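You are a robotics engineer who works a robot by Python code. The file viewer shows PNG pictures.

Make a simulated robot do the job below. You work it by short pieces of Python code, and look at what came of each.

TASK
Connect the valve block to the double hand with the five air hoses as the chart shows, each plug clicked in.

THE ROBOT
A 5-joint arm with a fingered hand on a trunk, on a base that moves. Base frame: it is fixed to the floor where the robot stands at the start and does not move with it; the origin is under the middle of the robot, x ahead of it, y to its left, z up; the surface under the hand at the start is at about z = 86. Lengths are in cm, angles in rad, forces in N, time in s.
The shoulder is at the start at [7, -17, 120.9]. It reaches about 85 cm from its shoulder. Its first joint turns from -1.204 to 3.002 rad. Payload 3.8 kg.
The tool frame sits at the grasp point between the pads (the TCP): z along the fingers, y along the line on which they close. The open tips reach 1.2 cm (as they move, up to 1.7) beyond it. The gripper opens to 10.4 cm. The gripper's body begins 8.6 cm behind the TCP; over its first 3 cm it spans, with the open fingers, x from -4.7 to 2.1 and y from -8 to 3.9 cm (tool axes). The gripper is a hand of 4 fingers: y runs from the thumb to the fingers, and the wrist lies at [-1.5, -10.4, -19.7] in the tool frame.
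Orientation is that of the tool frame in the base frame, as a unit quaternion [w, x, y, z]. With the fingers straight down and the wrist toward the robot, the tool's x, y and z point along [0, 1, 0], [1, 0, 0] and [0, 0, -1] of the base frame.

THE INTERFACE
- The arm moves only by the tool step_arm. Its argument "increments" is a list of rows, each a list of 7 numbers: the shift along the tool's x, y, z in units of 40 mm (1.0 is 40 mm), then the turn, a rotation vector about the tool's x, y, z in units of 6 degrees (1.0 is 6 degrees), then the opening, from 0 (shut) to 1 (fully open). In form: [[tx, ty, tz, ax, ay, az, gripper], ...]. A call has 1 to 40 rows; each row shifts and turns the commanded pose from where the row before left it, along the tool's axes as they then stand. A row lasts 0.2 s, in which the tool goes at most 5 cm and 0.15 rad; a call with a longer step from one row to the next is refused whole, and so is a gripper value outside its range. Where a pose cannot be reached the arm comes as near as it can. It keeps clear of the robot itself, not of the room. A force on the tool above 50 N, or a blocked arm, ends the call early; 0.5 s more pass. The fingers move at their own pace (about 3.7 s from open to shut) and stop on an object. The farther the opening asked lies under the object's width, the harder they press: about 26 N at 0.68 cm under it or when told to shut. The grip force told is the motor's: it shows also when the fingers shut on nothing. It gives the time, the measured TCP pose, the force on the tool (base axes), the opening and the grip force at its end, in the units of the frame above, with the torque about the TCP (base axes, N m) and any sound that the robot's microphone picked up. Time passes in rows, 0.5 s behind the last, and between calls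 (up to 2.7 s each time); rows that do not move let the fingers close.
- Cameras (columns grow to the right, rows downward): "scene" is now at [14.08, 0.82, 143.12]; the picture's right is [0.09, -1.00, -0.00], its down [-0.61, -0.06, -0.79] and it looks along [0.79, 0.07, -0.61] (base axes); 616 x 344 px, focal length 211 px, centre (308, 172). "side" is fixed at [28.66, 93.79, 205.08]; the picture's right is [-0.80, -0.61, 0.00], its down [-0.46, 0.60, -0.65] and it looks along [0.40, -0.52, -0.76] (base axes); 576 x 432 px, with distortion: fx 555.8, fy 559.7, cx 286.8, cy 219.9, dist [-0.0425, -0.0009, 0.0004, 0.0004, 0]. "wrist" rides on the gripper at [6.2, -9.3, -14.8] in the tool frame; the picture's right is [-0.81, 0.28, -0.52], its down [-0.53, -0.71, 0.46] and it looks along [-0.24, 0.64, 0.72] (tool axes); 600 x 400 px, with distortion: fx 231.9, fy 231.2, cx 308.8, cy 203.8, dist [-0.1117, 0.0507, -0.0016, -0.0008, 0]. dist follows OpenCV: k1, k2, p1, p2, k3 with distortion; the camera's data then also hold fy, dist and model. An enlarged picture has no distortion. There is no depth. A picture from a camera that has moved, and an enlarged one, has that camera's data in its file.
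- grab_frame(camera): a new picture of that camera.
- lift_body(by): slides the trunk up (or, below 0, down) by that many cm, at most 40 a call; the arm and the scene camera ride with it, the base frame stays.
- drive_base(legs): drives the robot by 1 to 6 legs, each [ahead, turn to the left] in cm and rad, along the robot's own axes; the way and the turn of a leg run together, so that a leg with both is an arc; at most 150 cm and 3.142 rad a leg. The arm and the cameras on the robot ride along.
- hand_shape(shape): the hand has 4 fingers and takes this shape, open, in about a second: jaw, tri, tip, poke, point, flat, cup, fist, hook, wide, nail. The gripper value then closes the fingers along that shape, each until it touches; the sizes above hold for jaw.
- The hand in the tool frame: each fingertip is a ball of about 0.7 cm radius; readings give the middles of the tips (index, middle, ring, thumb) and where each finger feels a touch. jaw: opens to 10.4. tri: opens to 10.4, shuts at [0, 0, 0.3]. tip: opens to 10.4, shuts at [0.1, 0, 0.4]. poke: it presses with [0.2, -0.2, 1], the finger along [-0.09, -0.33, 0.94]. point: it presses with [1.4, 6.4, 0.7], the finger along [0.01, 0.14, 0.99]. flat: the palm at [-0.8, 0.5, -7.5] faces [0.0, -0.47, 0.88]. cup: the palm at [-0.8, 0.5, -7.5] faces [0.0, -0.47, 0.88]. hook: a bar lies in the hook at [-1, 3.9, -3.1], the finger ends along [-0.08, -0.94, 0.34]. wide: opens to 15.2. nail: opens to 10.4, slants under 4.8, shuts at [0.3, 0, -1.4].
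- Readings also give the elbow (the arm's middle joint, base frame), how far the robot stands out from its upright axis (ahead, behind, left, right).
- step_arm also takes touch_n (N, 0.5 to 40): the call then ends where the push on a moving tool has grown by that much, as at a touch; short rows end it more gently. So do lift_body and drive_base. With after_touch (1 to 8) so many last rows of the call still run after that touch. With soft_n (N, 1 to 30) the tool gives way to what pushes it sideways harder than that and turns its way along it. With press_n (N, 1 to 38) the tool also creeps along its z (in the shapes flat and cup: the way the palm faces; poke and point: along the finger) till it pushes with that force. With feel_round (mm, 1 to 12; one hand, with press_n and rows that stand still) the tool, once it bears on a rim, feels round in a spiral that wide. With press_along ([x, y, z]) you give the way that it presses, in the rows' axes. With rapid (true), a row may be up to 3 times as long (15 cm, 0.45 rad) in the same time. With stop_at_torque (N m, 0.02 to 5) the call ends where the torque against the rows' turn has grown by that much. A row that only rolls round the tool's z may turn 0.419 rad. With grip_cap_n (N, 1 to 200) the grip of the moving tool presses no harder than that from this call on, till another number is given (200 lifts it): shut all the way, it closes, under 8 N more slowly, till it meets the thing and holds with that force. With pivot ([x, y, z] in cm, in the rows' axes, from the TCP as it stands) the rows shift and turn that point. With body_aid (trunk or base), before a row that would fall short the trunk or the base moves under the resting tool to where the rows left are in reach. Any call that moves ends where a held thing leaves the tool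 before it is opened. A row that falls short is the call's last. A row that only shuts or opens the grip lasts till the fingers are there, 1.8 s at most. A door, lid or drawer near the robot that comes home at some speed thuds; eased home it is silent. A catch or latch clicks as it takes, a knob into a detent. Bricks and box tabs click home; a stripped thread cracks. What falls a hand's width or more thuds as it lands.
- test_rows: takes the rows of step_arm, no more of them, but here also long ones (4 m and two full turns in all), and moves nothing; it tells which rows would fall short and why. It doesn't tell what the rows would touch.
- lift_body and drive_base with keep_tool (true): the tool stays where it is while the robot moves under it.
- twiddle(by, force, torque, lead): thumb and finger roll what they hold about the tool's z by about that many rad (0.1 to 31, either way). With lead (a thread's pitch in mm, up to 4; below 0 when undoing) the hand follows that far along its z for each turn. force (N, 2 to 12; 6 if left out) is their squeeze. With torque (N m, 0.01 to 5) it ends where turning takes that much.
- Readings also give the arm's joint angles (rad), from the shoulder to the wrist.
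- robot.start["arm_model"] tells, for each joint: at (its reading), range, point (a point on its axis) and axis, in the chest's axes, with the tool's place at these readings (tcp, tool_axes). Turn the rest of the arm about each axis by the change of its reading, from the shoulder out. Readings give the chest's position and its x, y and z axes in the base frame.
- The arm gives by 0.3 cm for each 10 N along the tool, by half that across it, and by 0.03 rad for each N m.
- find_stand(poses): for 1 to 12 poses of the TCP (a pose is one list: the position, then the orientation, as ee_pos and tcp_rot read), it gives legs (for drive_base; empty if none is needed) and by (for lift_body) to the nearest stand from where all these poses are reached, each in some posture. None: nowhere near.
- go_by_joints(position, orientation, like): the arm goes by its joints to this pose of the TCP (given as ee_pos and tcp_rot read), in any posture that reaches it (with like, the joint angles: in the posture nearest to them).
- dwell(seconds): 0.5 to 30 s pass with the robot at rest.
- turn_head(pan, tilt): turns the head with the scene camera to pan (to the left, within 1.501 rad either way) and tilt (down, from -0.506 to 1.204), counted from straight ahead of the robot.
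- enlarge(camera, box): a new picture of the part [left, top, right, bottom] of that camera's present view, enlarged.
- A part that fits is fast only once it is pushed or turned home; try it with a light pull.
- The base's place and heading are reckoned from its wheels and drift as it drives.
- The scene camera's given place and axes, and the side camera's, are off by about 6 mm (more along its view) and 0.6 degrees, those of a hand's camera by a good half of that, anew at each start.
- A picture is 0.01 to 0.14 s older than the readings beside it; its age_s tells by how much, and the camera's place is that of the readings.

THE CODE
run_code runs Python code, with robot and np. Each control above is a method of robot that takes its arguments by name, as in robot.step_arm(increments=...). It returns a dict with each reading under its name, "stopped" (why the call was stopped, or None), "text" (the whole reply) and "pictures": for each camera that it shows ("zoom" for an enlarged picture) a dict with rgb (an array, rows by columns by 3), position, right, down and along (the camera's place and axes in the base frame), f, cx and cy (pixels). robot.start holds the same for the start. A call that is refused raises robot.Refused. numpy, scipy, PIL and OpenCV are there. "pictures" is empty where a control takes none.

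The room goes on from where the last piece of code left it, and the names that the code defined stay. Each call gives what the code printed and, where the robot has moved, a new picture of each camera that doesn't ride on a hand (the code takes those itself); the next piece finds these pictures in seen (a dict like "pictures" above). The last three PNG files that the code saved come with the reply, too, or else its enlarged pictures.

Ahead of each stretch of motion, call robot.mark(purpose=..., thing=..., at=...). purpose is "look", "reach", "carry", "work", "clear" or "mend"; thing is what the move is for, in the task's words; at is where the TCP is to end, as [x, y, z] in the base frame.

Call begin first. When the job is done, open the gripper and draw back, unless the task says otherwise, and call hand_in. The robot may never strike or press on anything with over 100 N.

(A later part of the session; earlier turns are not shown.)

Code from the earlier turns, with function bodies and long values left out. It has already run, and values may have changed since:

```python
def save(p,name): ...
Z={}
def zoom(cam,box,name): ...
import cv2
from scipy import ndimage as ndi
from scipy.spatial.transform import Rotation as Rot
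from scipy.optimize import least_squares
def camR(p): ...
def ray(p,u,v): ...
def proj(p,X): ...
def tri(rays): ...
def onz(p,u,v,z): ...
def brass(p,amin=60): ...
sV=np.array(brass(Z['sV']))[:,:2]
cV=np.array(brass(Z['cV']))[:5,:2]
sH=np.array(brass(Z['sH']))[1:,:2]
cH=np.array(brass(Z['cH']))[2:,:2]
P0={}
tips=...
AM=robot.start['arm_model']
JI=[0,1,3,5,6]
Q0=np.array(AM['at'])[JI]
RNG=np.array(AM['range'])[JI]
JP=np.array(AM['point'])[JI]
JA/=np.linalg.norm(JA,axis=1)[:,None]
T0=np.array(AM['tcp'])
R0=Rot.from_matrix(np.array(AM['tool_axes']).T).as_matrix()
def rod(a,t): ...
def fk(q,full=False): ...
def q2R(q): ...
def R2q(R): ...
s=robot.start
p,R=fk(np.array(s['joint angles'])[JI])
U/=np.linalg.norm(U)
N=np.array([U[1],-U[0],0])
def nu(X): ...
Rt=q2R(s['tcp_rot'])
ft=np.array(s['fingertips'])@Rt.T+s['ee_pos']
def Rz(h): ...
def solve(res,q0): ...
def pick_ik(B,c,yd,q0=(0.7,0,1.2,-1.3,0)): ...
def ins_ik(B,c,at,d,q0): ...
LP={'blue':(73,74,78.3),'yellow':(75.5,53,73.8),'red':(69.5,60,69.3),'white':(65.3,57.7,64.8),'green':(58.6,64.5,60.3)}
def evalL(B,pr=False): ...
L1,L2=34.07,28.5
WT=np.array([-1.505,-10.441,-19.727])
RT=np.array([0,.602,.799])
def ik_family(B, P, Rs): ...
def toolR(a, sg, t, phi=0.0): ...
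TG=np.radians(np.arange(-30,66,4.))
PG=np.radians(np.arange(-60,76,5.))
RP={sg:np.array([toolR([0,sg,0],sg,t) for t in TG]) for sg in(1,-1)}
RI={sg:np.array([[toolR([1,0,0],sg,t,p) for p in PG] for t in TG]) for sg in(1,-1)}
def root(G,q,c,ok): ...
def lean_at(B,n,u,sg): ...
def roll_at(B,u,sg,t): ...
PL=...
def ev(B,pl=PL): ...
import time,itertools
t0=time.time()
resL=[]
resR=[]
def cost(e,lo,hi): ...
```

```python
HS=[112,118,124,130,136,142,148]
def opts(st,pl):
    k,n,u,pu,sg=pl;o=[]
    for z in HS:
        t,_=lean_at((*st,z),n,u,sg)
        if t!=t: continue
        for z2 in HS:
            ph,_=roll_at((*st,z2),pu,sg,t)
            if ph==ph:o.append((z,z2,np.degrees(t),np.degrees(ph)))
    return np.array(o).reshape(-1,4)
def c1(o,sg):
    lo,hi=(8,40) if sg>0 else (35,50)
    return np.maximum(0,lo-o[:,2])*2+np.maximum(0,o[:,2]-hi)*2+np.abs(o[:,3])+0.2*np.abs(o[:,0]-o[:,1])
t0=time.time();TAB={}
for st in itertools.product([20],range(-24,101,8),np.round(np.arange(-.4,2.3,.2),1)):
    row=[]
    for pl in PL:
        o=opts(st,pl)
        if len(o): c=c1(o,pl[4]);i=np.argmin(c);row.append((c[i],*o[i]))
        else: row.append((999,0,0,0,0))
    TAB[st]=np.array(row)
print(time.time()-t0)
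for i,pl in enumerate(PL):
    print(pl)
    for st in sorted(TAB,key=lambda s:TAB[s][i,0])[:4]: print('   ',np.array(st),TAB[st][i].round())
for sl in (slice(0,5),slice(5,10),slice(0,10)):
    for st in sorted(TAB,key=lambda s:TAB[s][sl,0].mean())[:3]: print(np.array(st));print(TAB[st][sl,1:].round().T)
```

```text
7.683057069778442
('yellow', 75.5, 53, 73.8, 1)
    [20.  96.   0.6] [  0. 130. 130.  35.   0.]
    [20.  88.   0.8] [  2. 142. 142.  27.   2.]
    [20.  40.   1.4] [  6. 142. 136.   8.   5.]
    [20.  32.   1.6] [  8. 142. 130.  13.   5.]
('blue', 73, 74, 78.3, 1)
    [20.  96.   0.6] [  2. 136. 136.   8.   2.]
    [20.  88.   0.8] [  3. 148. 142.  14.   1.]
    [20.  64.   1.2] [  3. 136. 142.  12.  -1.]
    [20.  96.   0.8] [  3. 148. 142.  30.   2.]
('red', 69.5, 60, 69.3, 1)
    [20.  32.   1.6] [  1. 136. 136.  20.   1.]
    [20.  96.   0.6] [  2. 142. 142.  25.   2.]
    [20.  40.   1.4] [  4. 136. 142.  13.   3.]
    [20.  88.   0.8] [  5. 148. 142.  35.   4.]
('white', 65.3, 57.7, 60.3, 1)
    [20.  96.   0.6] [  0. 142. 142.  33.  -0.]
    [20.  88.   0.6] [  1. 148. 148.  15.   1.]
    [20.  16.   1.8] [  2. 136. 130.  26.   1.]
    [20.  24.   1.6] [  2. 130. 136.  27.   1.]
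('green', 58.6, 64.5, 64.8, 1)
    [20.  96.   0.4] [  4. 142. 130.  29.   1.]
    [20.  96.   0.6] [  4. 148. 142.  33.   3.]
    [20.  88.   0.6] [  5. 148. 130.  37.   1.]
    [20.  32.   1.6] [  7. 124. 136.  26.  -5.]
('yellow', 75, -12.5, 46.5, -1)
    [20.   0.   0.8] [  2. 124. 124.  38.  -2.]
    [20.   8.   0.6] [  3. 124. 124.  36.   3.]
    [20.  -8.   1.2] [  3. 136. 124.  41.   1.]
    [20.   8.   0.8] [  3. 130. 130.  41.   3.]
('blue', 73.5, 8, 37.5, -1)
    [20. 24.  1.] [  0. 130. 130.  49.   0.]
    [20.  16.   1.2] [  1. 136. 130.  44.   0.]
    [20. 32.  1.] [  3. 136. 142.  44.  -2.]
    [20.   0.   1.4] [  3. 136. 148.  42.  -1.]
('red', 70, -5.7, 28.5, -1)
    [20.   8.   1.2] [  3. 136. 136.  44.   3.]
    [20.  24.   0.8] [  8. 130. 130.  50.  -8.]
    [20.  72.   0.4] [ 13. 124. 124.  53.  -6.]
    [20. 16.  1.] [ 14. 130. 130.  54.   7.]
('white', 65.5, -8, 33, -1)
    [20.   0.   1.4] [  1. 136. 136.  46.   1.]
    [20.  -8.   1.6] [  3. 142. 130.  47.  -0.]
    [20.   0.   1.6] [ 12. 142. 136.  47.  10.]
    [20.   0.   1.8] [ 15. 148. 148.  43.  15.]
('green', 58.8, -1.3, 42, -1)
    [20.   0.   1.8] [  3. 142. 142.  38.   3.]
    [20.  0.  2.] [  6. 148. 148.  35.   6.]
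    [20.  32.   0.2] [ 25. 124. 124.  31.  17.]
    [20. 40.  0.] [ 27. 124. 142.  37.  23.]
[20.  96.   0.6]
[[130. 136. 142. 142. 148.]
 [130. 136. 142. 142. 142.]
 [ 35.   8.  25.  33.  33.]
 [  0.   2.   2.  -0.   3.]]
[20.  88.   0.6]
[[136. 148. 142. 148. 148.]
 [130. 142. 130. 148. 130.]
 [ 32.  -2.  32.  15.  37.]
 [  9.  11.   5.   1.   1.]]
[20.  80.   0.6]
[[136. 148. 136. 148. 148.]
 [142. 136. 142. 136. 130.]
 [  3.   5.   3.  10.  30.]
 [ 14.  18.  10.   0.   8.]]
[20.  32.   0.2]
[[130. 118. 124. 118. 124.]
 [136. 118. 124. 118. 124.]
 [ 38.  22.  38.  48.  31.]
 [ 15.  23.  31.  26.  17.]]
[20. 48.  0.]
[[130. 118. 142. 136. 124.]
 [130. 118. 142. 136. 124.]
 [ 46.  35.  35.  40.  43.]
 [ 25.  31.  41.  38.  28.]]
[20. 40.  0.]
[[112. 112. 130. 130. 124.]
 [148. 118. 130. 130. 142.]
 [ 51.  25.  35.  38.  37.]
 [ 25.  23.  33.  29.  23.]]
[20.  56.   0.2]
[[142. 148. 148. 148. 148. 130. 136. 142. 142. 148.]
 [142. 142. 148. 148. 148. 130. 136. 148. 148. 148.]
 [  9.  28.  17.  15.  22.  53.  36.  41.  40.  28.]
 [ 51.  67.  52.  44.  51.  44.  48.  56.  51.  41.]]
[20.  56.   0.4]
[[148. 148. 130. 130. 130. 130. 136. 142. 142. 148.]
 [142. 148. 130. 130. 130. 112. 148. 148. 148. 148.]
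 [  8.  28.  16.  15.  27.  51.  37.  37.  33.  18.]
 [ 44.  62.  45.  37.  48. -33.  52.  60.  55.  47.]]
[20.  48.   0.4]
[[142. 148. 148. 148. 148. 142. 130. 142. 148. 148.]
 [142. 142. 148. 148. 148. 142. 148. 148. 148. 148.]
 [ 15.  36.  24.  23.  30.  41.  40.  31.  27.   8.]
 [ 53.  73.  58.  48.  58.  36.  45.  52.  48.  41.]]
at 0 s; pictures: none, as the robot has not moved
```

```python
PL=[('blue',73,74,78.3,1),('yellow',75.5,53,73.8,1),('red',69.5,60,69.3,1),('white',65.3,57.7,60.3,1),('green',58.6,64.5,64.8,1),
    ('yellow',75,13,46.5,-1),('blue',73,19,37.5,-1),('red',69.5,12,28.5,-1),('white',65.5,10,33,-1),('green',59,7,42,-1)]
LIM=[(15,38,50)]*4+[(12,38,15)]+[(36,50,45)]*3+[(36,50,15)]*2
HS=list(range(112,149,3))
def c2(o,l): return np.maximum(0,l[0]-o[:,2])*2+np.maximum(0,o[:,2]-l[1])*2+np.maximum(0,np.abs(o[:,3])-l[2])*2+0.05*np.abs(o[:,3])+0.2*np.abs(o[:,0]-o[:,1])
t0=time.time();TAB={}
for st in itertools.product([14,21],range(0,97,6),np.round(np.arange(0,2.0,.15),2)):
    row=[]
    for pl,l in zip(PL,LIM):
        o=opts(st,pl)
        if len(o): c=c2(o,l);i=np.argmin(c);row.append((c[i],*o[i]))
        else: row.append((99,0,0,0,0))
    TAB[st]=np.array(row)
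print(time.time()-t0)
for nb in (14,21):
  print('n_b',nb)
  print('     '+' '.join('%11d'%u for u in range(0,97,6)))
  for h in np.round(np.arange(0,2.0,.15),2):
    print('%.2f '%h+' '.join(''.join((PL[i][0][0].upper() if TAB[(nb,u,h)][i,0]<5 else PL[i][0][0] if TAB[(nb,u,h)][i,0]<15 else '.')+('|' if i==4 else '') for i in range(10)) for u in range(0,97,6)))
s=robot.start['pictures']['scene']
for uv in [(203,277),(228,236),(80,190),(357,333)]: print(nu(onz(s,*uv,0)))
zoom('side',[430,330,576,432],'bs');zoom('scene',[100,150,420,344],'fl')
```

```text
46.065595388412476
n_b 14
               0           6          12          18          24          30          36          42          48          54          60          66          72          78          84          90          96
0.00 .....|..... .....|..... .....|..... .....|..... .....|..... .....|..... .....|..... .....|..... .....|..r.. ...w.|y.r.. ..rW.|Yb... ..rw.|Yb... B....|y.... B....|..... .....|..... .....|..... .....|.....
0.15 .....|..... .....|..... .....|..... .....|..... .....|..... .....|..... .....|..... .....|..r.. ...w.|y.r.. .yrW.|YB... ..RW.|Yb... b....|y.... B....|..... b....|..... .....|..... .....|..... .....|.....
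0.30 .....|..... .....|..... .....|..... .....|..... .....|..... .....|..... .....|..... ...w.|Y.r.. .yrW.|YB... ..RW.|Yb... b.rw.|Y.... B....|y.... b....|..... .....|..... .....|..... .....|..... .....|.....
0.45 .....|..... .....|..... .....|..... .....|..... .....|..... .....|..... .....|Y.r.. .y.w.|YBR.. .yrW.|Yb... ..RW.|YBR.. B.rw.|yBr.. B....|.B... b....|yb... .....|y.... ....G|..... ..Rw.|..... ..RWG|.....
0.60 .....|..... .....|..... .....|..... .....|..... .....|..... .....|Y.r.. .y...|YbR.. .YrW.|YBR.. .yRW.|YBR.. b.RW.|YBR.. B.rw.|YB... B...g|YB... b..WG|YB... .yR.G|Y.... .Yr.G|..... .YRWG|..... B.RWG|.....
0.75 .....|..... .....|..... .....|..... .....|..... .....|Y.r.. .....|YbRW. .YrW.|YBRW. .yRW.|YBRW. B.RW.|YBR.. B.RW.|YB... B.rWg|YB... BY.wg|Y.... .YRw.|Y.... .yRW.|Y.... BY.W.|.B... BYRWg|..... bYRWG|.....
0.90 .....|..... .....|..... .....|..... .....|Y.r.. .....|YBRW. .yrW.|YBRW. .yRW.|YBRW. ByRW.|YBR.. B.RW.|YBr.. B.R..|YB... BYRw.|yB... bYr..|y.... .y...|..... B.r..|..... B.R..|..... bY...|..... ..r..|.....
1.05 .....|..... .....|..... .....|Y.r.. .....|YBRW. .yRW.|YBRWG .yRW.|YBRW. BYRW.|YBR.. B.RW.|YBr.. BY..G|YB... BYRwg|yB... Byr..|..... B....|..... B....|..... b....|..... .....|..... .....|..... .....|.....
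1.20 .....|..... .....|Y.r.. .....|YBRW. ..RW.|YBRWG ..RW.|YBRW. ByRW.|YBRW. By.Wg|YBR.. BY..G|YB... bYRw.|yB... ..r.g|..... .....|..... B....|..... .....|..... .....|..... .....|..... .....|..... .....|.....
1.35 .....|YbR.. .....|YBRW. ..rW.|YBRWG ..RW.|YBRWG B....|YBRw. B..WG|yBR.. bY.WG|ybR.. BYRWG|yb... ..r.G|.b... B....|..... B....|..... b....|..... .....|..... .....|..... .....|..... .....|..... .....|.....
1.50 ...w.|YBRW. .....|yBRWG ...w.|ybrwG ...w.|ybR.. .Y.Wg|y.r.. .Y.WG|.br.. .YRWG|Y.... ..r.G|Y.... B....|..... B....|..... .....|..... .....|..... .....|..... .....|..... .....|..... .....|..... .....|.....
1.65 .....|yBrw. .....|.b..g .....|..... ...W.|...wg .YRWG|..... .yRWG|..R.. ..R.G|y.... B....|Y.... .....|..... .....|..... .....|..... .....|..... .....|..... .....|..... .....|..... .....|..... .....|.....
1.80 .....|..... .....|..... .....|....G ..rWG|..... b.rWG|..... B....|..... .....|y.... B....|Y.... .....|..... .....|..... .....|..... .....|..... .....|..... .....|..... .....|..... .....|..... .....|.....
1.95 .....|..... .....|..... ...w.|..... ....g|..... .....|..... b....|..... .....|y.... .....|..... .....|..... .....|..... .....|..... .....|..... .....|..... .....|..... .....|..... .....|..... .....|.....
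n_b 21
               0           6          12          18          24          30          36          42          48          54          60          66          72          78          84          90          96
0.00 .....|..... .....|..... .....|..... .....|..... .....|..... .....|..... .....|..... .....|..... .....|..r.. ...w.|Ybr.. ..rW.|YB... ..rw.|Y.... b....|y.... B....|..... .....|..... .....|..... .....|.....
0.15 .....|..... .....|..... .....|..... .....|..... .....|..... .....|..... .....|..... .....|..r.. ...w.|Y.r.. ..rW.|YB... ..RW.|Yb... b.r..|Y.... B....|..... b....|..... .....|..... .....|..... ....G|.....
0.30 .....|..... .....|..... .....|..... .....|..... .....|..... .....|..... .....|..... .....|Y.r.. ...w.|YBR.. .yrW.|YbR.. ..rw.|Yb... B....|yB... B....|y.... b....|Y.... .....|y.... .....|..... ....G|.....
0.45 .....|..... .....|..... .....|..... .....|..... .....|..... .....|..... .....|Y.r.. .....|YBr.. .y.W.|YBR.. .yRW.|YB... b.RW.|yB... B..w.|Y.... B....|Yb... ....G|Y.... .y..G|Y.... .Y.WG|..... .Y.WG|.....
0.60 .....|..... .....|..... .....|..... .....|..... .....|..... .....|y.r.. .....|YbR.. .y...|YBR.. .YRW.|YB... .yRW.|.B... B.RW.|..... B.rW.|..... B..Wg|y.... b..WG|Y.... .yRWG|..... BYRWG|..... .YRWG|.....
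0.75 .....|..... .....|..... .....|..... .....|..... .....|y.... .....|YbR.. .Y...|YBR.. .YrW.|YBR.. .YRW.|YB... ByRW.|..... B.RW.|..... ByR..|..... ByR..|..... b.R..|..... bYR..|..... bYR..|..... ByR..|.....
0.90 .....|..... .....|..... .....|..... .....|..... .....|Y.Rw. .Y...|YBRW. .YR..|YBR.. .YR..|YB... BYR..|y.... BYr..|..... B....|..... B....|..... b....|..... .Y...|..... .....|..... .....|..... .....|.....
1.05 .....|..... .....|..... .....|..... .....|Y.r.. .Y...|YBRW. .YR..|YBR.. .yR..|YB... B.R..|YB... BY...|..... b.r..|..... .....|..... .....|..... .....|..... .....|..... .....|..... .....|..... .....|.....
1.20 .....|..... .....|..... .....|Y.r.. .Y...|YBRw. .YR..|YBR.. ..R..|YBR.. B.rw.|YB... BYR..|..... b.R..|..... .....|..... .....|..... b....|..... .....|..... .....|..... .....|..... .....|..... .....|.....
1.35 .....|..... .....|Y.r.. .....|YBR.. ..RW.|YBRw. ..rW.|YBR.. B..W.|YB... bYRW.|..... byRw.|..... B.r..|..... B....|..... b....|..... .....|..... .....|..... .....|..... .....|..... .....|..... .....|.....
1.50 .....|..... ..r..|Y.R.. ..RW.|YBRW. B.r..|yBRw. B.rW.|YbR.. .YRW.|Yb... b.RW.|y.... B.r..|..... B....|..... B....|..... .....|..... .....|..... .....|..... .....|..... .....|..... .....|..... .....|.....
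1.65 ...W.|yB... ...W.|.br.g ...W.|..... .Y.W.|..r.. .YRWG|..... ..RWG|Y.... B....|Y.... B....|..... B....|..... .....|..... .....|..... .....|..... .....|..... .....|..... .....|..... .....|..... .....|.....
1.80 .....|..... .....|....G .y.WG|..... .yRWG|..... ..R..|..... B....|Y.... B....|..... .....|..... .....|..... .....|..... .....|..... .....|..... .....|..... .....|..... .....|..... .....|..... .....|.....
1.95 .....|..... .....|....G ..r.G|..... .....|..... B....|..... .....|..... .....|..... .....|..... .....|..... .....|..... .....|..... .....|..... .....|..... .....|..... .....|..... .....|..... .....|.....
[58.65  92.078  0.   ]
[91.765 94.988  0.   ]
[ 94.231 267.441   0.   ]
[ 58.326 -10.846   0.   ]
bs 3.83 times; it has an f, cx and cy of its own (435, 576, 3) 2127.2 -550.5 -402.7
fl 1.77 times; it has an f, cx and cy of its own (344, 616, 3) 374.6 393.1 39.0
at 0 s; pictures: bs.png, fl.png
```

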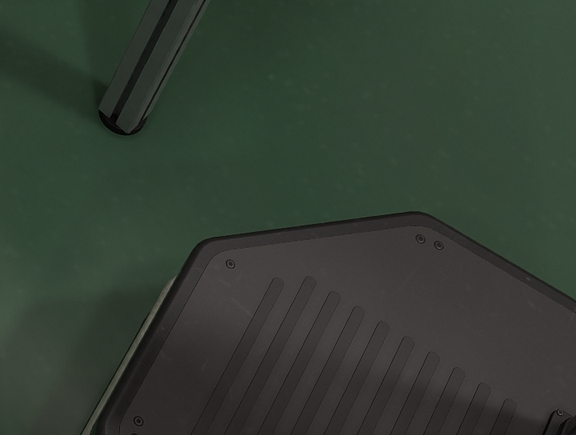

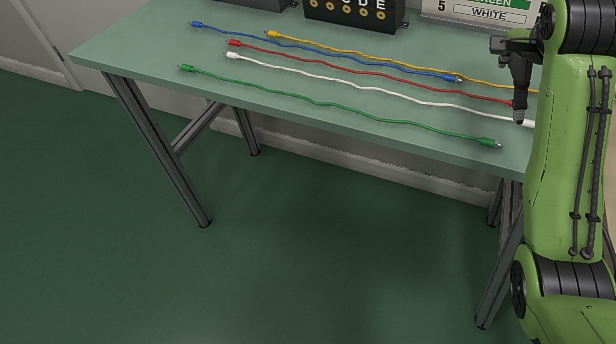

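```python
def marg(q): return float(np.min(np.minimum(q-RNG[:,0],RNG[:,1]-q)))
def show(st,pls,lims):
    print(st)
    for pl,l in zip(pls,lims):
        o=opts(st,pl)
        if not len(o): print('  ',pl[0],'none');continue
        c=c2(o,l);i=np.argmin(c);z,z2,t,ph=o[i]
        _,q=lean_at((*st,z),pl[1],pl[2],pl[4]);_,q2=roll_at((*st,z2),pl[3],pl[4],np.radians(t))
        el=lambda q,z:(Rz(st[2])@fk(q,True)[2][2]+[st[0],st[1],z]).round()
        print('  ',pl[0][:3],o[i].round(),q.round(2),el(q,z),q2.round(2),el(q2,z2))
        print('       t(z)',np.degrees([lean_at((*st,z),pl[1],pl[2],pl[4])[0] for z in HS]).round(),'\n       ph(z)',np.degrees([roll_at((*st,z),pl[3],pl[4],np.radians(t))[0] for z in HS]).round())
print(HS)
for st in [(14,42,1.35),(14,38,1.05),(10,44,1.2)]: show(st,PL[:5],LIM[:5])
for st in [(14,15,1.35),(9,18,1.2)]: show(st,PL[5:],LIM[5:])
```

```text
[112, 115, 118, 121, 124, 127, 130, 133, 136, 139, 142, 145, 148]
(14, 42, 1.35)
   blu [142. 130.  15.  16.] [-0.05  0.62  1.36 -0.97  1.58] [ 52.  42. 114.] [ 0.87  0.65  0.62 -1.73  2.49] [ 57.  63. 115.]
       t(z) [ nan  nan  nan  nan -13. -11.  -9.  -5.  -2.   4.  15.  nan  nan] 
       ph(z) [nan nan nan nan 16. 16. 16. nan nan nan nan nan nan]
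   yel [139. 136.  14.  12.] [-0.91  1.17  1.65 -0.71  2.41] [ 61.  30. 129.] [ 0.77  0.65  0.54 -1.63  2.5 ] [ 57.  61. 119.]
       t(z) [nan nan nan nan nan nan nan nan nan 14. 14. 13. 10.] 
       ph(z) [nan nan nan nan nan  9. 10. 10. 12. nan nan nan nan]
   red [136. 136.  19.   6.] [-0.79  1.11  1.89 -0.96  2.34] [ 60.  30. 123.] [ 0.58  0.68  0.79 -1.76  2.55] [ 57.  57. 115.]
       t(z) [ nan  nan  nan  nan  nan  nan  nan -27.  19.  16.  12.  nan  nan] 
       ph(z) [nan nan nan nan nan nan nan  5.  6.  8. nan nan nan]
   whi [133. 136.  15.  -7.] [-1.    1.31  2.12 -1.14  2.58] [ 63.  32. 126.] [ 0.43  0.75  0.85 -1.9   2.44] [ 58.  53. 115.]
       t(z) [nan nan nan nan nan nan nan 15. 12.  8. nan nan nan] 
       ph(z) [nan nan nan nan nan nan nan nan -7. -5. -3. nan nan]
   gre [127. 133.  21.  -1.] [-0.69  1.03  2.37 -1.46  2.25] [ 59.  30. 112.] [ 0.41  0.75  1.04 -1.94  2.57] [ 57.  52. 111.]
       t(z) [nan nan nan nan 26. 21.  3. nan nan nan nan nan nan] 
       ph(z) [nan nan nan nan nan nan nan -1.  1.  3.  5.  7. nan]
(14, 38, 1.05)
   blu [118. 118.  22.  41.] [ 0.43  0.39  1.77 -1.56  1.14] [51. 43. 91.] [ 0.98  0.34  1.01 -1.77  2.6 ] [ 56.  54. 103.]
       t(z) [20. 21. 22. 24. 26. 29. 33. 37. 43. 51. 57. 55. nan] 
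       ph(z) [42. 42. 41. 41. 41. 41. 41. 42. nan nan nan nan nan]
   yel [148. 133.  14.  32.] [-0.06  0.52  1.22 -0.68  1.29] [ 47.  28. 118.] [ 0.93  0.35  0.6  -1.49  2.48] [ 56.  54. 116.]
       t(z) [ nan  nan  nan  nan -15. -13. -10.  -7.  -4.  -0.   4.   9.  14.] 
       ph(z) [nan nan 32. 32. 31. 31. 31. 32. nan nan nan nan nan]
   red [136. 136.  20.  32.] [-0.14  0.52  1.78 -1.09  1.39] [ 46.  26. 106.] [ 0.67  0.39  0.93 -1.51  2.61] [ 54.  48. 113.]
       t(z) [nan nan 47.  1.  3.  6.  9. 14. 20. nan nan nan nan] 
       ph(z) [nan nan nan 31. 31. 31. 31. 32. 32. 33. 35. nan nan]
   whi [130. 130.  14.  17.] [-0.19  0.56  2.09 -1.44  1.37] [ 47.  24. 101.] [ 0.65  0.52  1.12 -1.93  2.39] [ 57.  45. 108.]
       t(z) [nan nan nan 40.  5.  9. 14. nan nan nan nan nan nan] 
       ph(z) [nan nan nan nan nan nan 17. 17. 18. 19. 20. 22. nan]
   green none
(10, 44, 1.2)
   blu [145. 136.  24.  31.] [ 0.12  0.51  1.06 -0.62  1.43] [ 46.  44. 116.] [ 0.78  0.52  0.62 -1.33  2.67] [ 52.  59. 117.]
       t(z) [nan nan -6. -5. -4. -2.  0.  3.  6. 11. 16. 24. nan] 
       ph(z) [nan 30. 29. 29. 28. 29. 29. 30. 31. nan nan nan nan]
   yel [136. 136.  22.  23.] [-0.79  1.22  1.58 -0.51  2.36] [ 56.  27. 126.] [ 0.74  0.57  0.67 -1.47  2.57] [ 53.  58. 117.]
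       t(z) [ nan  nan  nan  nan  nan  nan  nan  nan  22.  25. -20. -15. -10.] 
       ph(z) [nan nan nan 21. 21. 21. 21. 22. 23. nan nan nan nan]
   red [145. 127.   5.  13.] [-0.23  0.65  1.45 -0.98  1.46] [ 46.  34. 118.] [ 0.92  0.67  0.62 -1.83  2.22] [ 56.  58. 113.]
       t(z) [ nan  nan  nan  nan  nan -24. -21. -18. -14. -10.  -4.   5.  nan] 
       ph(z) [nan nan nan nan 13. 13. nan nan nan nan nan nan nan]
   white none
   gre [124. 127.  30.  12.] [-0.72  1.26  2.35 -1.24  2.44] [ 57.  28. 114.] [ 0.47  0.73  1.25 -1.9   2.59] [ 55.  49. 106.]
       t(z) [nan nan nan nan 30. -1.  6. nan nan nan nan nan nan] 
       ph(z) [nan nan nan nan nan 12. 13. 14. 15. 17. 19. 22. nan]
(14, 15, 1.35)
   yel [139. 139.  50.   2.] [-0.44  0.83  1.44 -1.64  1.15] [ 55.   6. 117.] [-0.12  0.82  1.33 -0.46 -0.1 ] [ 56.  13. 116.]
       t(z) [nan nan nan nan nan nan nan 60. 55. 50.  1.  1.  3.] 
       ph(z) [58. 59. 58. 58. 57. -3. -3. -2. -0.  2.  4.  7. 11.]
   blu [139. 139.  42.   2.] [-0.37  0.79  1.53 -1.68  1.19] [ 54.   7. 116.] [-0.51  1.09  1.45 -0.34  0.37] [ 60.   7. 124.]
       t(z) [nan nan nan nan nan nan nan 52. 47. 42. -4. -2.  1.] 
       ph(z) [nan nan nan 74. 73. 71. 70. 68.  4.  2.  1. -1. -2.]
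   red [139. 139.  47.  20.] [-0.58  0.8   1.65 -1.73  1.28] [ 54.   3. 118.] [-0.83  1.3   1.57 -0.52  0.48] [ 63.   6. 131.]
       t(z) [nan nan nan nan nan nan nan nan 53. 47.  8. 11. nan] 
       ph(z) [nan nan nan nan nan nan nan nan nan 20. 18. 17. 16.]
   whi [139. 139.  44.  13.] [-0.72  0.79  1.8  -1.73  1.42] [ 53.  -0. 119.] [-0.64  1.17  1.53 -0.48  0.35] [ 61.   6. 127.]
       t(z) [nan nan nan nan nan nan nan nan 51. 44. 16. nan nan] 
       ph(z) [nan nan nan nan nan nan nan nan 72. 13. 12. 11. 11.]
   gre [136. 136.  38.  -7.] [-0.99  0.83  2.1  -1.76  1.68] [ 53.  -4. 121.] [-0.45  1.12  1.44 -0.25  0.5 ] [ 61.   8. 121.]
       t(z) [nan nan nan nan nan nan nan nan 38. nan nan nan nan] 
       ph(z) [ nan  nan  65.  65.  64.  63.  62.  -4.  -7.  -9. -11. -13. -17.]
(9, 18, 1.2)
   yel [136. 136.  47. -25.] [-0.32  0.89  1.42 -1.55  1.01] [ 51.   5. 115.] [0.01 0.78 1.07 0.13 0.07] [ 51.  13. 112.]
       t(z) [ nan  nan  nan  nan  nan  60.  55.  51.  47.  -4.  -8. -11. -15.] 
       ph(z) [ 49.  50.  50. -20. -21. -22. -23. -24. -25. -28.  39.  nan  nan]
   blu [130. 130.  47.  -4.] [-0.22  0.91  1.62 -1.82  0.93] [ 52.   7. 109.] [-0.47  1.27  1.51 -0.27  0.46] [ 57.   5. 120.]
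       t(z) [ nan  nan  nan  nan  nan  51.  47.  43.  39. -11. -13. -14.  18.] 
       ph(z) [ 65.  66.  65.  65.  64.  63.  -4.  -7.  -9. -12. -15.  49.  nan]
   red [139. 139.  41.  -0.] [-0.48  0.85  1.57 -1.54  1.19] [ 48.   2. 118.] [-0.52  1.12  1.27 -0.01  0.33] [ 54.   3. 125.]
       t(z) [nan nan nan nan nan nan 56. 52. 47. 41.  1.  1.  4.] 
       ph(z) [ nan  nan  nan  nan  nan  nan  74.  72.   6.  -0.  -6. -16.  58.]
   whi [136. 136.  47.  -1.] [-0.6   0.88  1.77 -1.72  1.22] [ 48.  -0. 117.] [-0.46  1.13  1.38 -0.17  0.29] [ 55.   4. 122.]
       t(z) [nan nan nan nan nan nan nan 52. 47. 40.  9. 17. nan] 
       ph(z) [ nan  74.  74.  73.  71.  70.  68.   3.  -1.  -4.  -7. -13.  51.]
   gre [133. 133.  49. -11.] [-0.8   0.91  2.02 -1.89  1.36] [ 48.  -3. 116.] [-0.19  0.96  1.37 -0.2   0.1 ] [ 53.   8. 113.]
       t(z) [nan nan nan nan nan nan nan 49. 41. 23. nan nan nan] 
       ph(z) [ 58.  59.  58.  58.  -7.  -9. -10. -11. -11. -12. -14. -20.  36.]
at 0 s; pictures: none, as the robot has not moved
```

```python
NAMES=list('12345ABCDE')
def ring(p,uv,rad):
    im=np.asarray(p['rgb']).astype(float);H,W=im.shape[:2]
    b=ndi.gaussian_filter((im[...,0]+im[...,1])/2-im[...,2],0.6)
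    yy,xx=np.mgrid[:H,:W];win=(xx-uv[0])**2+(yy-uv[1])**2<(1.5*rad)**2
    if win.sum()<20: return None
    hue=(im[...,0]>=im[...,1]-4)&(im[...,0]<1.45*im[...,1])&(im[...,2]>0.25*im[...,0])
    b=np.where(hue,b,0);hi=np.percentile(b[win],96)
    if hi<22: return None
    m=b>0.5*hi;lab,n=ndi.label(m);c=np.bincount(lab[win],minlength=n+1);c[0]=0;k=ndi.binary_fill_holes(lab==c.argmax())
    cs,_=cv2.findContours(k.astype('uint8'),cv2.RETR_EXTERNAL,cv2.CHAIN_APPROX_NONE);c=max(cs,key=len)[:,0].astype('float32')
    if len(c)<12 or c.min()<1 or c[:,0].max()>W-2 or c[:,1].max()>H-2: return None
    (x,y),(a,bb),an=cv2.fitEllipse(c);an=np.radians(an);d=(c-[x,y])@np.array([[np.cos(an),-np.sin(an)],[np.sin(an),np.cos(an)]])
    e=np.hypot(d[:,0]/(a/2),d[:,1]/(bb/2));y0,x0=np.nonzero(k)
    if e.std()>0.05 or not 0.8<max(a,bb)/2/rad<1.2: return None
    return np.array([x0.mean()+.5,y0.mean()+.5]),max(a,bb)+1
OBS=[]  # (cam,stand,picture geometry,name,uv)
def geo(p): return {k:v for k,v in p.items() if k!='rgb'}
for i in range(5):
    OBS+=[('side',0,geo(Z['sV']),NAMES[i],sV[i]),('scene',0,geo(Z['cV']),NAMES[i],cV[i]),('side',0,geo(Z['sH']),NAMES[5+i],sH[i]),('scene',0,geo(Z['cH']),NAMES[5+i],cH[i])]
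p=zoom('wrist',[150,0,250,66],'w0');print(np.array(brass(p)));print(proj(p,np.array([P0[k] for k in 'CDE'])))
zoom('wrist',[215,150,345,300],'w1')
for B in [(20,53,0.5,144),(20,52,0.35,144),(18,50,0.5,144),(20,55,0.21,142),(22,54,0.21,142),(21,51,0.3,142)]:
    print(B);evalL(B,True)
```

```text
w0 5.41 times; it has an f, cx and cy of its own (396, 600, 3) 1255.6 921.0 1172.5
[[ 208.791   65.801 3853.     442.   ]
 [ 321.805  173.948 3719.     437.   ]
 [ 432.375  279.609 3575.     434.   ]]
[[153.083  22.93 ]
 [272.229 136.906]
 [387.943 247.165]]
w1 2.55 times; it has an f, cx and cy of its own (396, 600, 3) 591.4 376.5 140.3
(20, 53, 0.5, 144)
blue [ 0.132 -0.105  1.269 -0.582  0.659] 0.0 lean 31.8 | [ 0.462 -0.112  0.96  -0.848  2.538] 0.0 tilt 64.7
yellow [-0.022  0.23   1.541 -0.893  0.631] 0.0 lean 8.8 | [ 0.683 -0.04   0.758 -1.282  2.193] 0.0 tilt 43.5
red [-0.127  0.078  1.636 -0.792  0.655] 0.0 lean 19.7 | [ 0.455  0.007  1.113 -1.259  2.302] 0.0 tilt 47.0
white [-0.267  0.089  1.756 -0.77   0.673] 0.0 lean 20.0 | [ 0.4    0.065  1.209 -1.329  2.28 ] 0.0 tilt 43.2
green [-0.37  -0.129  1.772 -0.609  0.576] 0.0 lean 29.0 | [ 0.261  0.125  1.364 -1.241  2.399] 0.0 tilt 45.1
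(20, 52, 0.35, 144)
blue [ 0.209 -0.243  1.117 -0.525  0.496] 0.0 lean 32.8 | [ 0.566 -0.243  0.705 -0.672  2.468] 0.0 tilt 69.2
yellow [ 0.079  0.066  1.45  -0.859  0.436] 0.0 lean 11.6 | [ 0.764 -0.173  0.545 -1.073  2.167] 0.0 tilt 50.3
red [-0.044 -0.084  1.547 -0.779  0.437] 0.0 lean 20.8 | [ 0.522 -0.131  0.956 -1.116  2.227] 0.0 tilt 53.4
white [-0.181 -0.08   1.685 -0.785  0.424] 0.0 lean 20.0 | [ 0.476 -0.075  1.064 -1.216  2.185] 0.0 tilt 49.4
green [-0.312 -0.286  1.706 -0.641  0.316] 0.0 lean 27.2 | [ 0.357 -0.021  1.228 -1.177  2.255] 0.0 tilt 49.9
(18, 50, 0.5, 144)
blue [ 0.238 -0.121  1.11  -0.512  0.678] 0.0 lean 33.7 | [ 0.597 -0.128  0.696 -0.676  2.596] 0.0 tilt 67.7
yellow [ 0.065  0.188  1.446 -0.866  0.614] 0.0 lean 10.9 | [ 0.869 -0.061  0.379 -1.048  2.239] 0.0 tilt 45.5
red [-0.04   0.042  1.542 -0.768  0.646] 0.0 lean 21.7 | [ 0.548 -0.018  0.939 -1.134  2.34 ] 0.0 tilt 49.9
white [-0.181  0.047  1.678 -0.763  0.655] 0.0 lean 21.7 | [ 0.483  0.037  1.061 -1.222  2.313] 0.0 tilt 46.2
green [-0.284 -0.156  1.692 -0.6    0.577] 0.0 lean 30.9 | [ 0.335  0.092  1.242 -1.145  2.433] 0.0 tilt 48.8
(20, 55, 0.21, 142)
blue [ 0.194 -0.332  1.183 -0.625  0.33 ] 0.0 lean 31.0 | [ 0.564 -0.326  0.755 -0.776  2.329] 0.0 tilt 68.4
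yellow [ 0.126 -0.017  1.47  -0.929  0.267] 0.0 lean 10.3 | [ 0.789 -0.252  0.541 -1.118  2.069] 0.0 tilt 51.7
red [-0.02  -0.168  1.589 -0.872  0.256] 0.0 lean 18.8 | [ 0.559 -0.209  0.944 -1.181  2.101] 0.0 tilt 54.2
white [-0.154 -0.161  1.734 -0.889  0.229] 0.0 lean 17.3 | [ 0.531 -0.151  1.034 -1.282  2.049] 0.0 tilt 50.2
green [-0.322 -0.372  1.781 -0.759  0.103] 0.0 lean 23.8 | [ 0.424 -0.098  1.201 -1.265  2.093] 0.0 tilt 49.7
(22, 54, 0.21, 142)
blue [ 0.139 -0.365  1.229 -0.613  0.309] 0.0 lean 32.3 | [ 0.478 -0.356  0.858 -0.768  2.334] 0.0 tilt 71.2
yellow [ 0.07  -0.042  1.532 -0.93   0.268] 0.0 lean 11.8 | [ 0.653 -0.278  0.765 -1.173  2.073] 0.0 tilt 54.8
red [-0.074 -0.202  1.632 -0.857  0.24 ] 0.0 lean 20.1 | [ 0.473 -0.237  1.062 -1.185  2.113] 0.0 tilt 56.7
white [-0.209 -0.199  1.769 -0.868  0.207] 0.0 lean 18.5 | [ 0.45  -0.178  1.148 -1.289  2.064] 0.0 tilt 52.4
green [-0.36  -0.401  1.791 -0.746  0.077] 0.68 lean 24.1 | [ 0.359 -0.123  1.289 -1.277  2.099] 0.0 tilt 51.4
(21, 51, 0.3, 142)
blue [ 0.185 -0.316  1.177 -0.564  0.434] 0.0 lean 34.5 | [ 0.522 -0.312  0.788 -0.677  2.462] 0.0 tilt 73.4
yellow [ 0.074 -0.001  1.522 -0.915  0.379] 0.0 lean 13.5 | [ 0.685 -0.236  0.721 -1.124  2.166] 0.0 tilt 54.5
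red [-0.056 -0.162  1.609 -0.827  0.362] 0.0 lean 22.5 | [ 0.484 -0.197  1.046 -1.131  2.222] 0.0 tilt 57.5
white [-0.192 -0.163  1.748 -0.836  0.334] 0.0 lean 21.3 | [ 0.448 -0.14   1.148 -1.238  2.176] 0.0 tilt 53.2
green [-0.34  -0.384  1.763 -0.685  0.195] 0.0 lean 27.7 | [ 0.343 -0.086  1.298 -1.211  2.231] 0.0 tilt 53.1
at 0 s; pictures: w0.png, w1.png
```

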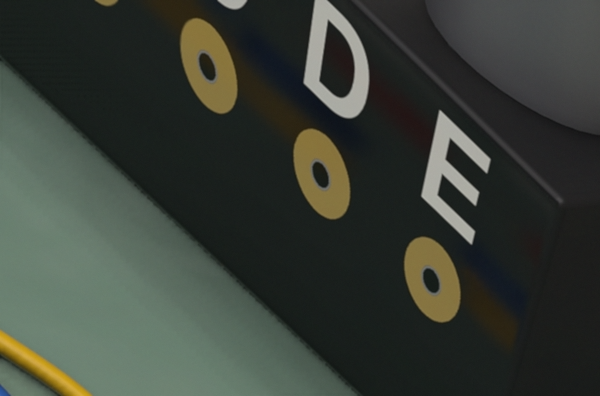

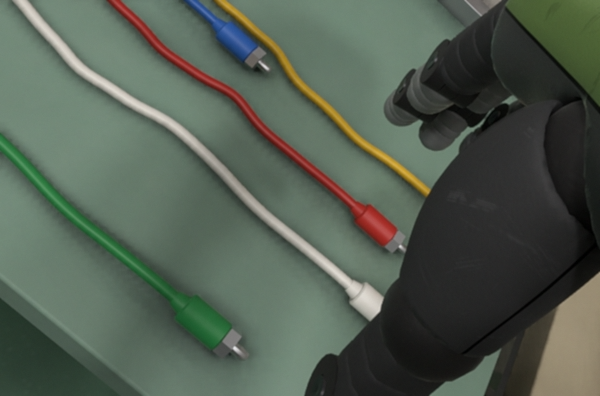

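```python
for k,uv in zip('CDE',np.array(brass(Z['w0']))[:,:2]): OBS.append(('wrist',0,geo(Z['w0']),k,uv))
# extra points lying on the plug-axis plane (height free but shared)
for k,v in tips.items():
    OBS+=[('side',0,geo(Z['sL']),'p_'+k+'_rear',np.array(v[2],float)),('scene',0,geo(Z['cL']),'p_'+k+'_rear',np.array(v[3],float))]
for k,a,b in [('blueR',(110,298),(216,22)),('redR',(321,215),(355,207)),('greenR',(421,363),(174,296))]:
    OBS+=[('side',0,geo(Z['sR']),'p_'+k,np.array(a,float)),('wrist',0,geo(Z['w1']),'p_'+k,np.array(b,float))]
CAL=dict(scene=np.zeros(6),side=np.zeros(6),wrist=np.zeros(6),st=[np.array([0,0,0.2118])],g=np.array([91.5,4.5,14.0,86.7]),pts={})
STAND=0; EXTRA=[]
def port(k,g=None):
    g=CAL['g'] if g is None else g;i=NAMES.index(k)
    return np.array([85,78.5-i*g[1]-(g[2]-g[1] if i>4 else 0),g[0]])
def tcam(cam,p,st=None,C=None):
    C=CAL if C is None else C; st=STAND if st is None else st
    s=C['st'][0 if cam=='side' else st];e=C[cam];R=camR(p)
    pos=Rz(s[2])@(p['position']+R@e[:3])+[s[0],s[1],0];R=Rz(s[2])@R@Rot.from_rotvec(e[3:]).as_matrix()
    q=dict(p);q.update(position=pos,right=R[:,0],down=R[:,1],along=R[:,2]);return q
def BA(pr=True):
    global CAL
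    fp=sorted({o[3] for o in OBS if o[3] not in NAMES});ns=len(CAL['st'])
    for k in fp:
        if k not in CAL['pts']: CAL['pts'][k]=tri([ray(tcam(o[0],o[2],o[1]),*o[4]) for o in OBS if o[3]==k])[0]
    def un(x): return dict(scene=x[:6],side=x[6:12],wrist=x[12:18],g=x[18:22],st=list(x[22:22+3*ns].reshape(-1,3)),pts=dict(zip(fp,x[22+3*ns:].reshape(-1,3))))
    x0=np.r_[CAL['scene'],CAL['side'],CAL['wrist'],CAL['g'],np.ravel(CAL['st']),np.ravel([CAL['pts'][k] for k in fp])]
    ci=np.array([['scene','side','wrist'].index(o[0]) for o in OBS]);si=np.array([0 if o[0]=='side' else o[1] for o in OBS])
    Rs=np.array([camR(o[2]) for o in OBS]);ps=np.array([o[2]['position'] for o in OBS])
    dd=np.array([[(o[4][0]-o[2]['cx'])/o[2]['f'],(o[4][1]-o[2]['cy'])/o[2]['f'],1] for o in OBS]);dd/=np.linalg.norm(dd,axis=1)[:,None]
    sg=np.array([0.04 if o[3] in NAMES else 0.1 for o in OBS]);pi=[(NAMES+fp).index(o[3]) for o in OBS]
    def err(x):
        C=un(x);X=np.array([port(k,C['g']) for k in NAMES]+[C['pts'][k] for k in fp])[pi]
        S=np.array(C['st']);RZ=np.array([Rz(a) for a in S[:,2]])[si];X=np.einsum('nji,nj->ni',RZ,X-S[si]*[1,1,0])
        E=x[:18].reshape(3,6);c=np.einsum('nji,nj->ni',Rs,X-ps)-E[ci,:3];c=np.einsum('nji,nj->ni',Rot.from_rotvec(E[:,3:]).as_matrix()[ci],c)
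        return np.cross(c,dd)
    def res(x):
        C=un(x);r=[(err(x)/sg[:,None]).ravel(),C['scene']/[.5,.5,.9,.008,.008,.008],C['side']/[.5,.5,.9,.008,.008,.008],C['wrist']/[.28,.28,.5,.005,.005,.005],[(C['g'][1]-4.5)/.02,(C['g'][3]-86.7)/.4]]
        r.append([(C['pts'][k][2]-C['g'][3])/.05 for k in fp if k.startswith('p_')])
        for f in EXTRA: r.append(np.ravel(f(C)))
        return np.concatenate(r)
    s=least_squares(res,x0,loss='soft_l1',f_scale=2,x_scale='jac');CAL=un(s.x);e=np.linalg.norm(err(s.x),axis=1)
    if pr:
        sd=np.sqrt(np.diag(np.linalg.pinv(s.jac.T@s.jac)))
        for i,c in enumerate(['scene','side','wrist']): print(c,CAL[c],'n',(ci==i).sum(),'rms %.3f max %.3f'%(np.sqrt((e[ci==i]**2).mean()),e[ci==i].max()))
        print('g',CAL['g'],sd[18:22],'stand',CAL['st'][-1],sd[19+3*ns:22+3*ns])
BA()
print(CAL['pts'])
def T(n,cam): return tcam(cam,Z[n])
for nm,a,b in [('Vtop L',('b',163,327),('cV',91,121)),('Vbot R',('b',482,227),('cV',385,281)),('Hbot L',('c',189,416),('cH',140,286)),('Hbot R',('c',439,254),('cH',440,341))]:
    print(nm,tri([ray(T(a[0],'side'),*a[1:]),ray(T(b[0],'scene'),*b[1:])]))
s=tcam('scene',robot.start['pictures']['scene'])
for uv in [(124,180),(380,247),(197,134)]: print(uv,onz(s,*uv,86))
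```

```text
scene [ 0.493  0.079  0.771  0.003  0.006 -0.004] n 15 rms 0.027 max 0.059
side [-0.249  0.11  -0.183  0.001 -0.004 -0.001] n 18 rms 0.034 max 0.069
wrist [-0.134  0.085  0.035 -0.002 -0.001 -0.001] n 6 rms 0.042 max 0.066
g [91.673  4.504 14.032 87.124] [0.323 0.016 0.068 0.314] stand [-0.714 -0.111  0.213] [0.412 0.415 0.004]
{'p_blueR': array([73.223, 10.749, 87.112]), 'p_blue_rear': array([73.201, 72.096, 87.121]), 'p_greenR': array([58.836,  1.361, 87.128]), 'p_green_rear': array([58.712, 62.685, 87.125]), 'p_redR': array([69.792, -3.086, 87.115]), 'p_red_rear': array([69.609, 58.302, 87.134]), 'p_white_rear': array([65.454, 55.882, 87.136]), 'p_yellow_rear': array([75.455, 51.452, 87.127])}
Vtop L (array([85.105, 81.703, 96.741]), [0.017926399397950682, 0.017926399397964317])
Vbot R (array([85.084, 57.272, 86.224]), [0.1422786610135725, 0.14227866101356076])
Hbot L (array([84.996, 49.79 , 86.403]), [0.05193525020261347, 0.05193525020261593])
Hbot R (array([85.191, 25.071, 86.359]), [0.07881244990809803, 0.07881244990809862])
(124, 180) [55.347 96.107 86.   ]
(380, 247) [55.153 -6.735 86.   ]
(197, 134) [98.474 95.759 86.   ]
at 0 s; pictures: none, as the robot has not moved
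```

```python
LAST=robot.start
def upd(r,pr=True):
    global LAST
    LAST={**LAST,**r}
    if pr: print(r['text'])
    return r
def base():
    s=CAL['st'][STAND];x,y,h=LAST['robot x, y, heading'];p=Rz(s[2])@[x,y,0]+[s[0],s[1],0];return np.array([p[0],p[1],h+s[2]])
def arc(b,l,a):
    c=l*np.sinc(a/2/np.pi);return b+[c*np.cos(b[2]+a/2),c*np.sin(b[2]+a/2),a]
def scurve(tg,l0=30,a0=1.):
    b=base();d=tg[2]-b[2]
    s=least_squares(lambda x:(arc(arc(b,x[0],x[1]),x[0],d-x[1])-tg)[:2],[l0,a0]).x
    return [[float(s[0]),float(s[1])],[float(s[0]),float(d-s[1])]]
def odo(X):
    s=CAL['st'][STAND];return [round(float(v),1) for v in Rz(-s[2])@(np.array(X)-[s[0],s[1],0])]
legs=scurve(np.array([20,52,0.5]));print(legs)
robot.mark(purpose='reach',thing='blue air hose',at=odo([78,67,122.7]))
r=upd(robot.lift_body(by=22))
r=upd(robot.drive_base(legs=legs))
```

```text
[[31.616868007138617, 1.7968044858786894], [31.616868007138617, -1.5097292226870336]]
clock: 3.3
ee_pos: [58.08, -14.93, 122.58]
tcp_rot: [-0.003, 0.704, 0.71, 0.004]
force: [-0.3, 0.3, -0.8]
wrist_torque: [-0.04, 0.02, 0.01]
finger_gap: 10.36
gripper_force: 0.0
shape: jaw
fingertips: [[0.6, 5.79, 0.32], [-1.13, 5.94, 0.44], [-2.71, 5.85, -0.05], [0.0, -5.86, 0.18]]
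joint angles: [0.707, -0.012, 0.0, 1.93, 0.0, -1.991, 0.002]
elbow: [31.22, -16.54, 119.03]
trunk travel left (down, up): [-88.1, 5.9]
robot x, y, heading: [-0.37, 0.24, -0.0]
stands out: [65.7, 27.2, 30.9, 30.9]
chest position: [0.05, -0.08, 142.74]
chest axes: [[1.0, 0.0, -0.0003], [0.0, 1.0, 0.0002], [0.0003, -0.0002, 1.0]]
head pan, tilt: [0.093, 0.658]
clock: 12.1
ee_pos: [91.91, 47.98, 122.71]
tcp_rot: [-0.004, 0.601, 0.799, 0.004]
force: [-0.2, -0.4, -0.1]
wrist_torque: [0.05, -0.02, -0.03]
finger_gap: 10.36
gripper_force: 0.0
shape: jaw
fingertips: [[0.6, 5.79, 0.32], [-1.13, 5.94, 0.44], [-2.71, 5.85, -0.05], [0.0, -5.86, 0.18]]
joint angles: [0.707, -0.012, 0.0, 1.93, 0.0, -1.991, 0.002]
elbow: [66.7, 39.44, 119.09]
trunk travel left (down, up): [-88.1, 5.9]
robot x, y, heading: [32.14, 46.96, 0.275]
stands out: [65.6, 27.2, 30.9, 30.9]
chest position: [32.2, 46.7, 142.9]
chest axes: [[0.963, 0.2694, 0.0], [-0.2694, 0.963, 0.0002], [0.0001, -0.0002, 1.0]]
head pan, tilt: [0.093, 0.658]
cut short: leg 1, 2
at 12 s; pictures: scene, side
```

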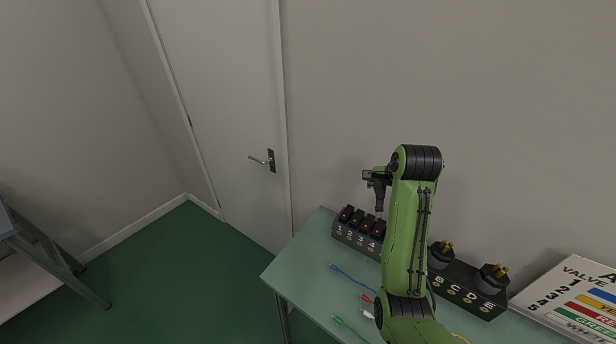

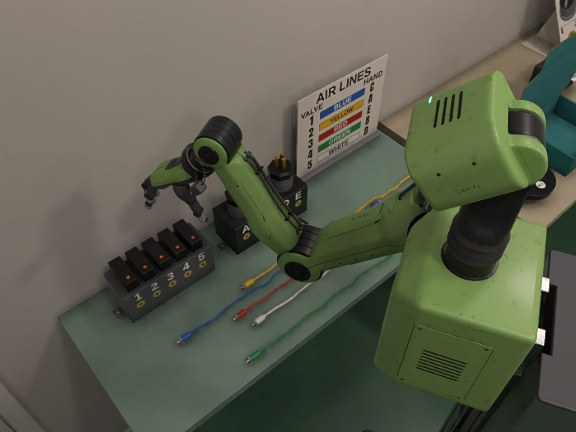

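```python
def newstand():
    global STAND
    CAL['st'].append(CAL['st'][-1].copy());STAND=len(CAL['st'])-1
SZ={'scene':(616,344),'side':(576,432),'wrist':(600,400)}
def frame(cam): return robot.grab_frame(camera=cam)['pictures'][cam]
def look(cam,X,mag=6,name=None,full=None):
    full=frame(cam) if full is None else full
    uv=proj(tcam(cam,full),np.array(X,float));W,H=SZ[cam];w,h=W/mag/2,H/mag/2
    u=np.clip(uv[0],w,W-w);v=np.clip(uv[1],h,H-h)
    p=robot.enlarge(camera=cam,box=[int(u-w),int(v-h),int(np.ceil(u+w)),int(np.ceil(v+h))])['pictures']['zoom'];p['cam']=cam;p['st']=STAND
    if name: Z[name]=p;save(p,name+'.png')
    return p
def see_ports(cams=('scene','wrist'),keys=NAMES,add=True):
    for cam in cams:
        full=frame(cam);tc=tcam(cam,full);W,H=SZ[cam];out=[]
        for k in keys:
            X=port(k);c=(X-tc['position'])@camR(tc);uv=proj(tc,X)
            if c[2]<5 or np.hypot(*c[:2])/c[2]>1.6 or not(8<uv[0]<W-8 and 8<uv[1]<H-8) or (X-tc['position'])[0]/np.linalg.norm(c)<0.15: continue
            p=look(cam,X,6 if c[2]>22 else 4,full=full);t=tcam(cam,p);pu=proj(t,X);rad=p['f']*1.0/c[2]*(np.linalg.norm(c)/c[2])**.5
            r=ring(p,pu,rad)
            if r is None: continue
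            out.append((k,((r[0]-pu)*c[2]/p['f']).round(2).tolist()))
            if add: OBS.append((cam,STAND,geo(p),k,r[0]))
        print(cam,out)
newstand()
see_ports()
robot.mark(purpose='look',thing='air hoses and ports',at=LAST['ee_pos'])
upd(robot.turn_head(pan=-0.5,tilt=1.0),False)
robot.mark(purpose='reach',thing='blue air hose',at=odo([73,74,87]))
upd(robot.hand_shape(shape='tip'))
see_ports(('scene','wrist','side'))
BA();print(base())
def tool(r=None):
    r=LAST if r is None else r;s=CAL['st'][STAND];return Rz(s[2])@r['ee_pos']+[s[0],s[1],0],Rz(s[2])@q2R(r['tcp_rot'])
p,R=tool();look('side',p+R@[0,0,-5],6,'h1');look('scene',p+R@[0,0,-5],4,'h2');save(frame('wrist'),'w.png')
```

```text
scene [('1', [1.3, -0.27]), ('2', [1.24, -0.22]), ('3', [1.21, -0.16]), ('4', [1.16, -0.11]), ('B', [1.02, 0.22])]
wrist [('1', [1.67, 0.22]), ('2', [1.54, 0.18]), ('3', [1.42, 0.14]), ('4', [1.3, 0.11]), ('5', [1.13, 0.01]), ('A', [0.86, 0.03]), ('B', [0.76, 0.04])]
clock: 14.4
ee_pos: [91.91, 47.96, 122.71]
tcp_rot: [-0.004, 0.601, 0.799, 0.003]
force: [0.1, -0.3, 0.2]
wrist_torque: [0.01, 0.01, 0.01]
finger_gap: 10.35
gripper_force: 0.1
shape: tip
fingertips: [[0.06, 5.78, 0.33], [-0.9, -0.3, -4.58], [-2.51, -0.79, -5.12], [0.0, -5.86, 0.18]]
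joint angles: [0.707, -0.012, 0.0, 1.93, 0.0, -1.991, 0.002]
elbow: [66.7, 39.44, 119.09]
trunk travel left (down, up): [-88.1, 5.9]
robot x, y, heading: [32.15, 46.96, 0.275]
stands out: [64.7, 27.2, 30.9, 30.9]
chest position: [32.2, 46.72, 142.9]
chest axes: [[0.9631, 0.2691, 0.0], [-0.2691, 0.9631, 0.0001], [0.0001, -0.0001, 1.0]]
head pan, tilt: [-0.499, 1.0]
scene [('1', [1.13, -0.99]), ('2', [1.08, -0.92]), ('3', [1.04, -0.84]), ('B', [0.84, -0.4]), ('C', [0.82, -0.32]), ('D', [0.8, -0.24]), ('E', [0.78, -0.17])]
wrist [('1', [1.67, 0.22]), ('2', [1.53, 0.18]), ('3', [1.42, 0.14]), ('4', [1.3, 0.1]), ('5', [1.13, 0.0]), ('A', [0.85, 0.02]), ('B', [0.76, 0.03])]
side [('1', [-0.01, 0.02]), ('2', [-0.0, 0.0]), ('3', [0.01, 0.01]), ('4', [0.01, 0.0]), ('5', [0.01, 0.0]), ('A', [-0.0, -0.0]), ('E', [-0.0, -0.0])]
scene [ 0.566  0.354  0.877  0.004  0.006 -0.005] n 27 rms 0.024 max 0.064
side [-0.062  0.2    0.446  0.001 -0.004 -0.001] n 25 rms 0.031 max 0.078
wrist [-0.027 -0.026 -0.06  -0.01  -0.004 -0.   ] n 20 rms 0.035 max 0.077
g [91.553  4.486 14.005 87.013] [0.278 0.012 0.045 0.276] stand [-0.262 -0.61   0.232] [0.273 0.139 0.003]
[20.229 52.484  0.507]
at 14 s; pictures: scene, side, h1.png, h2.png, w.png
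```

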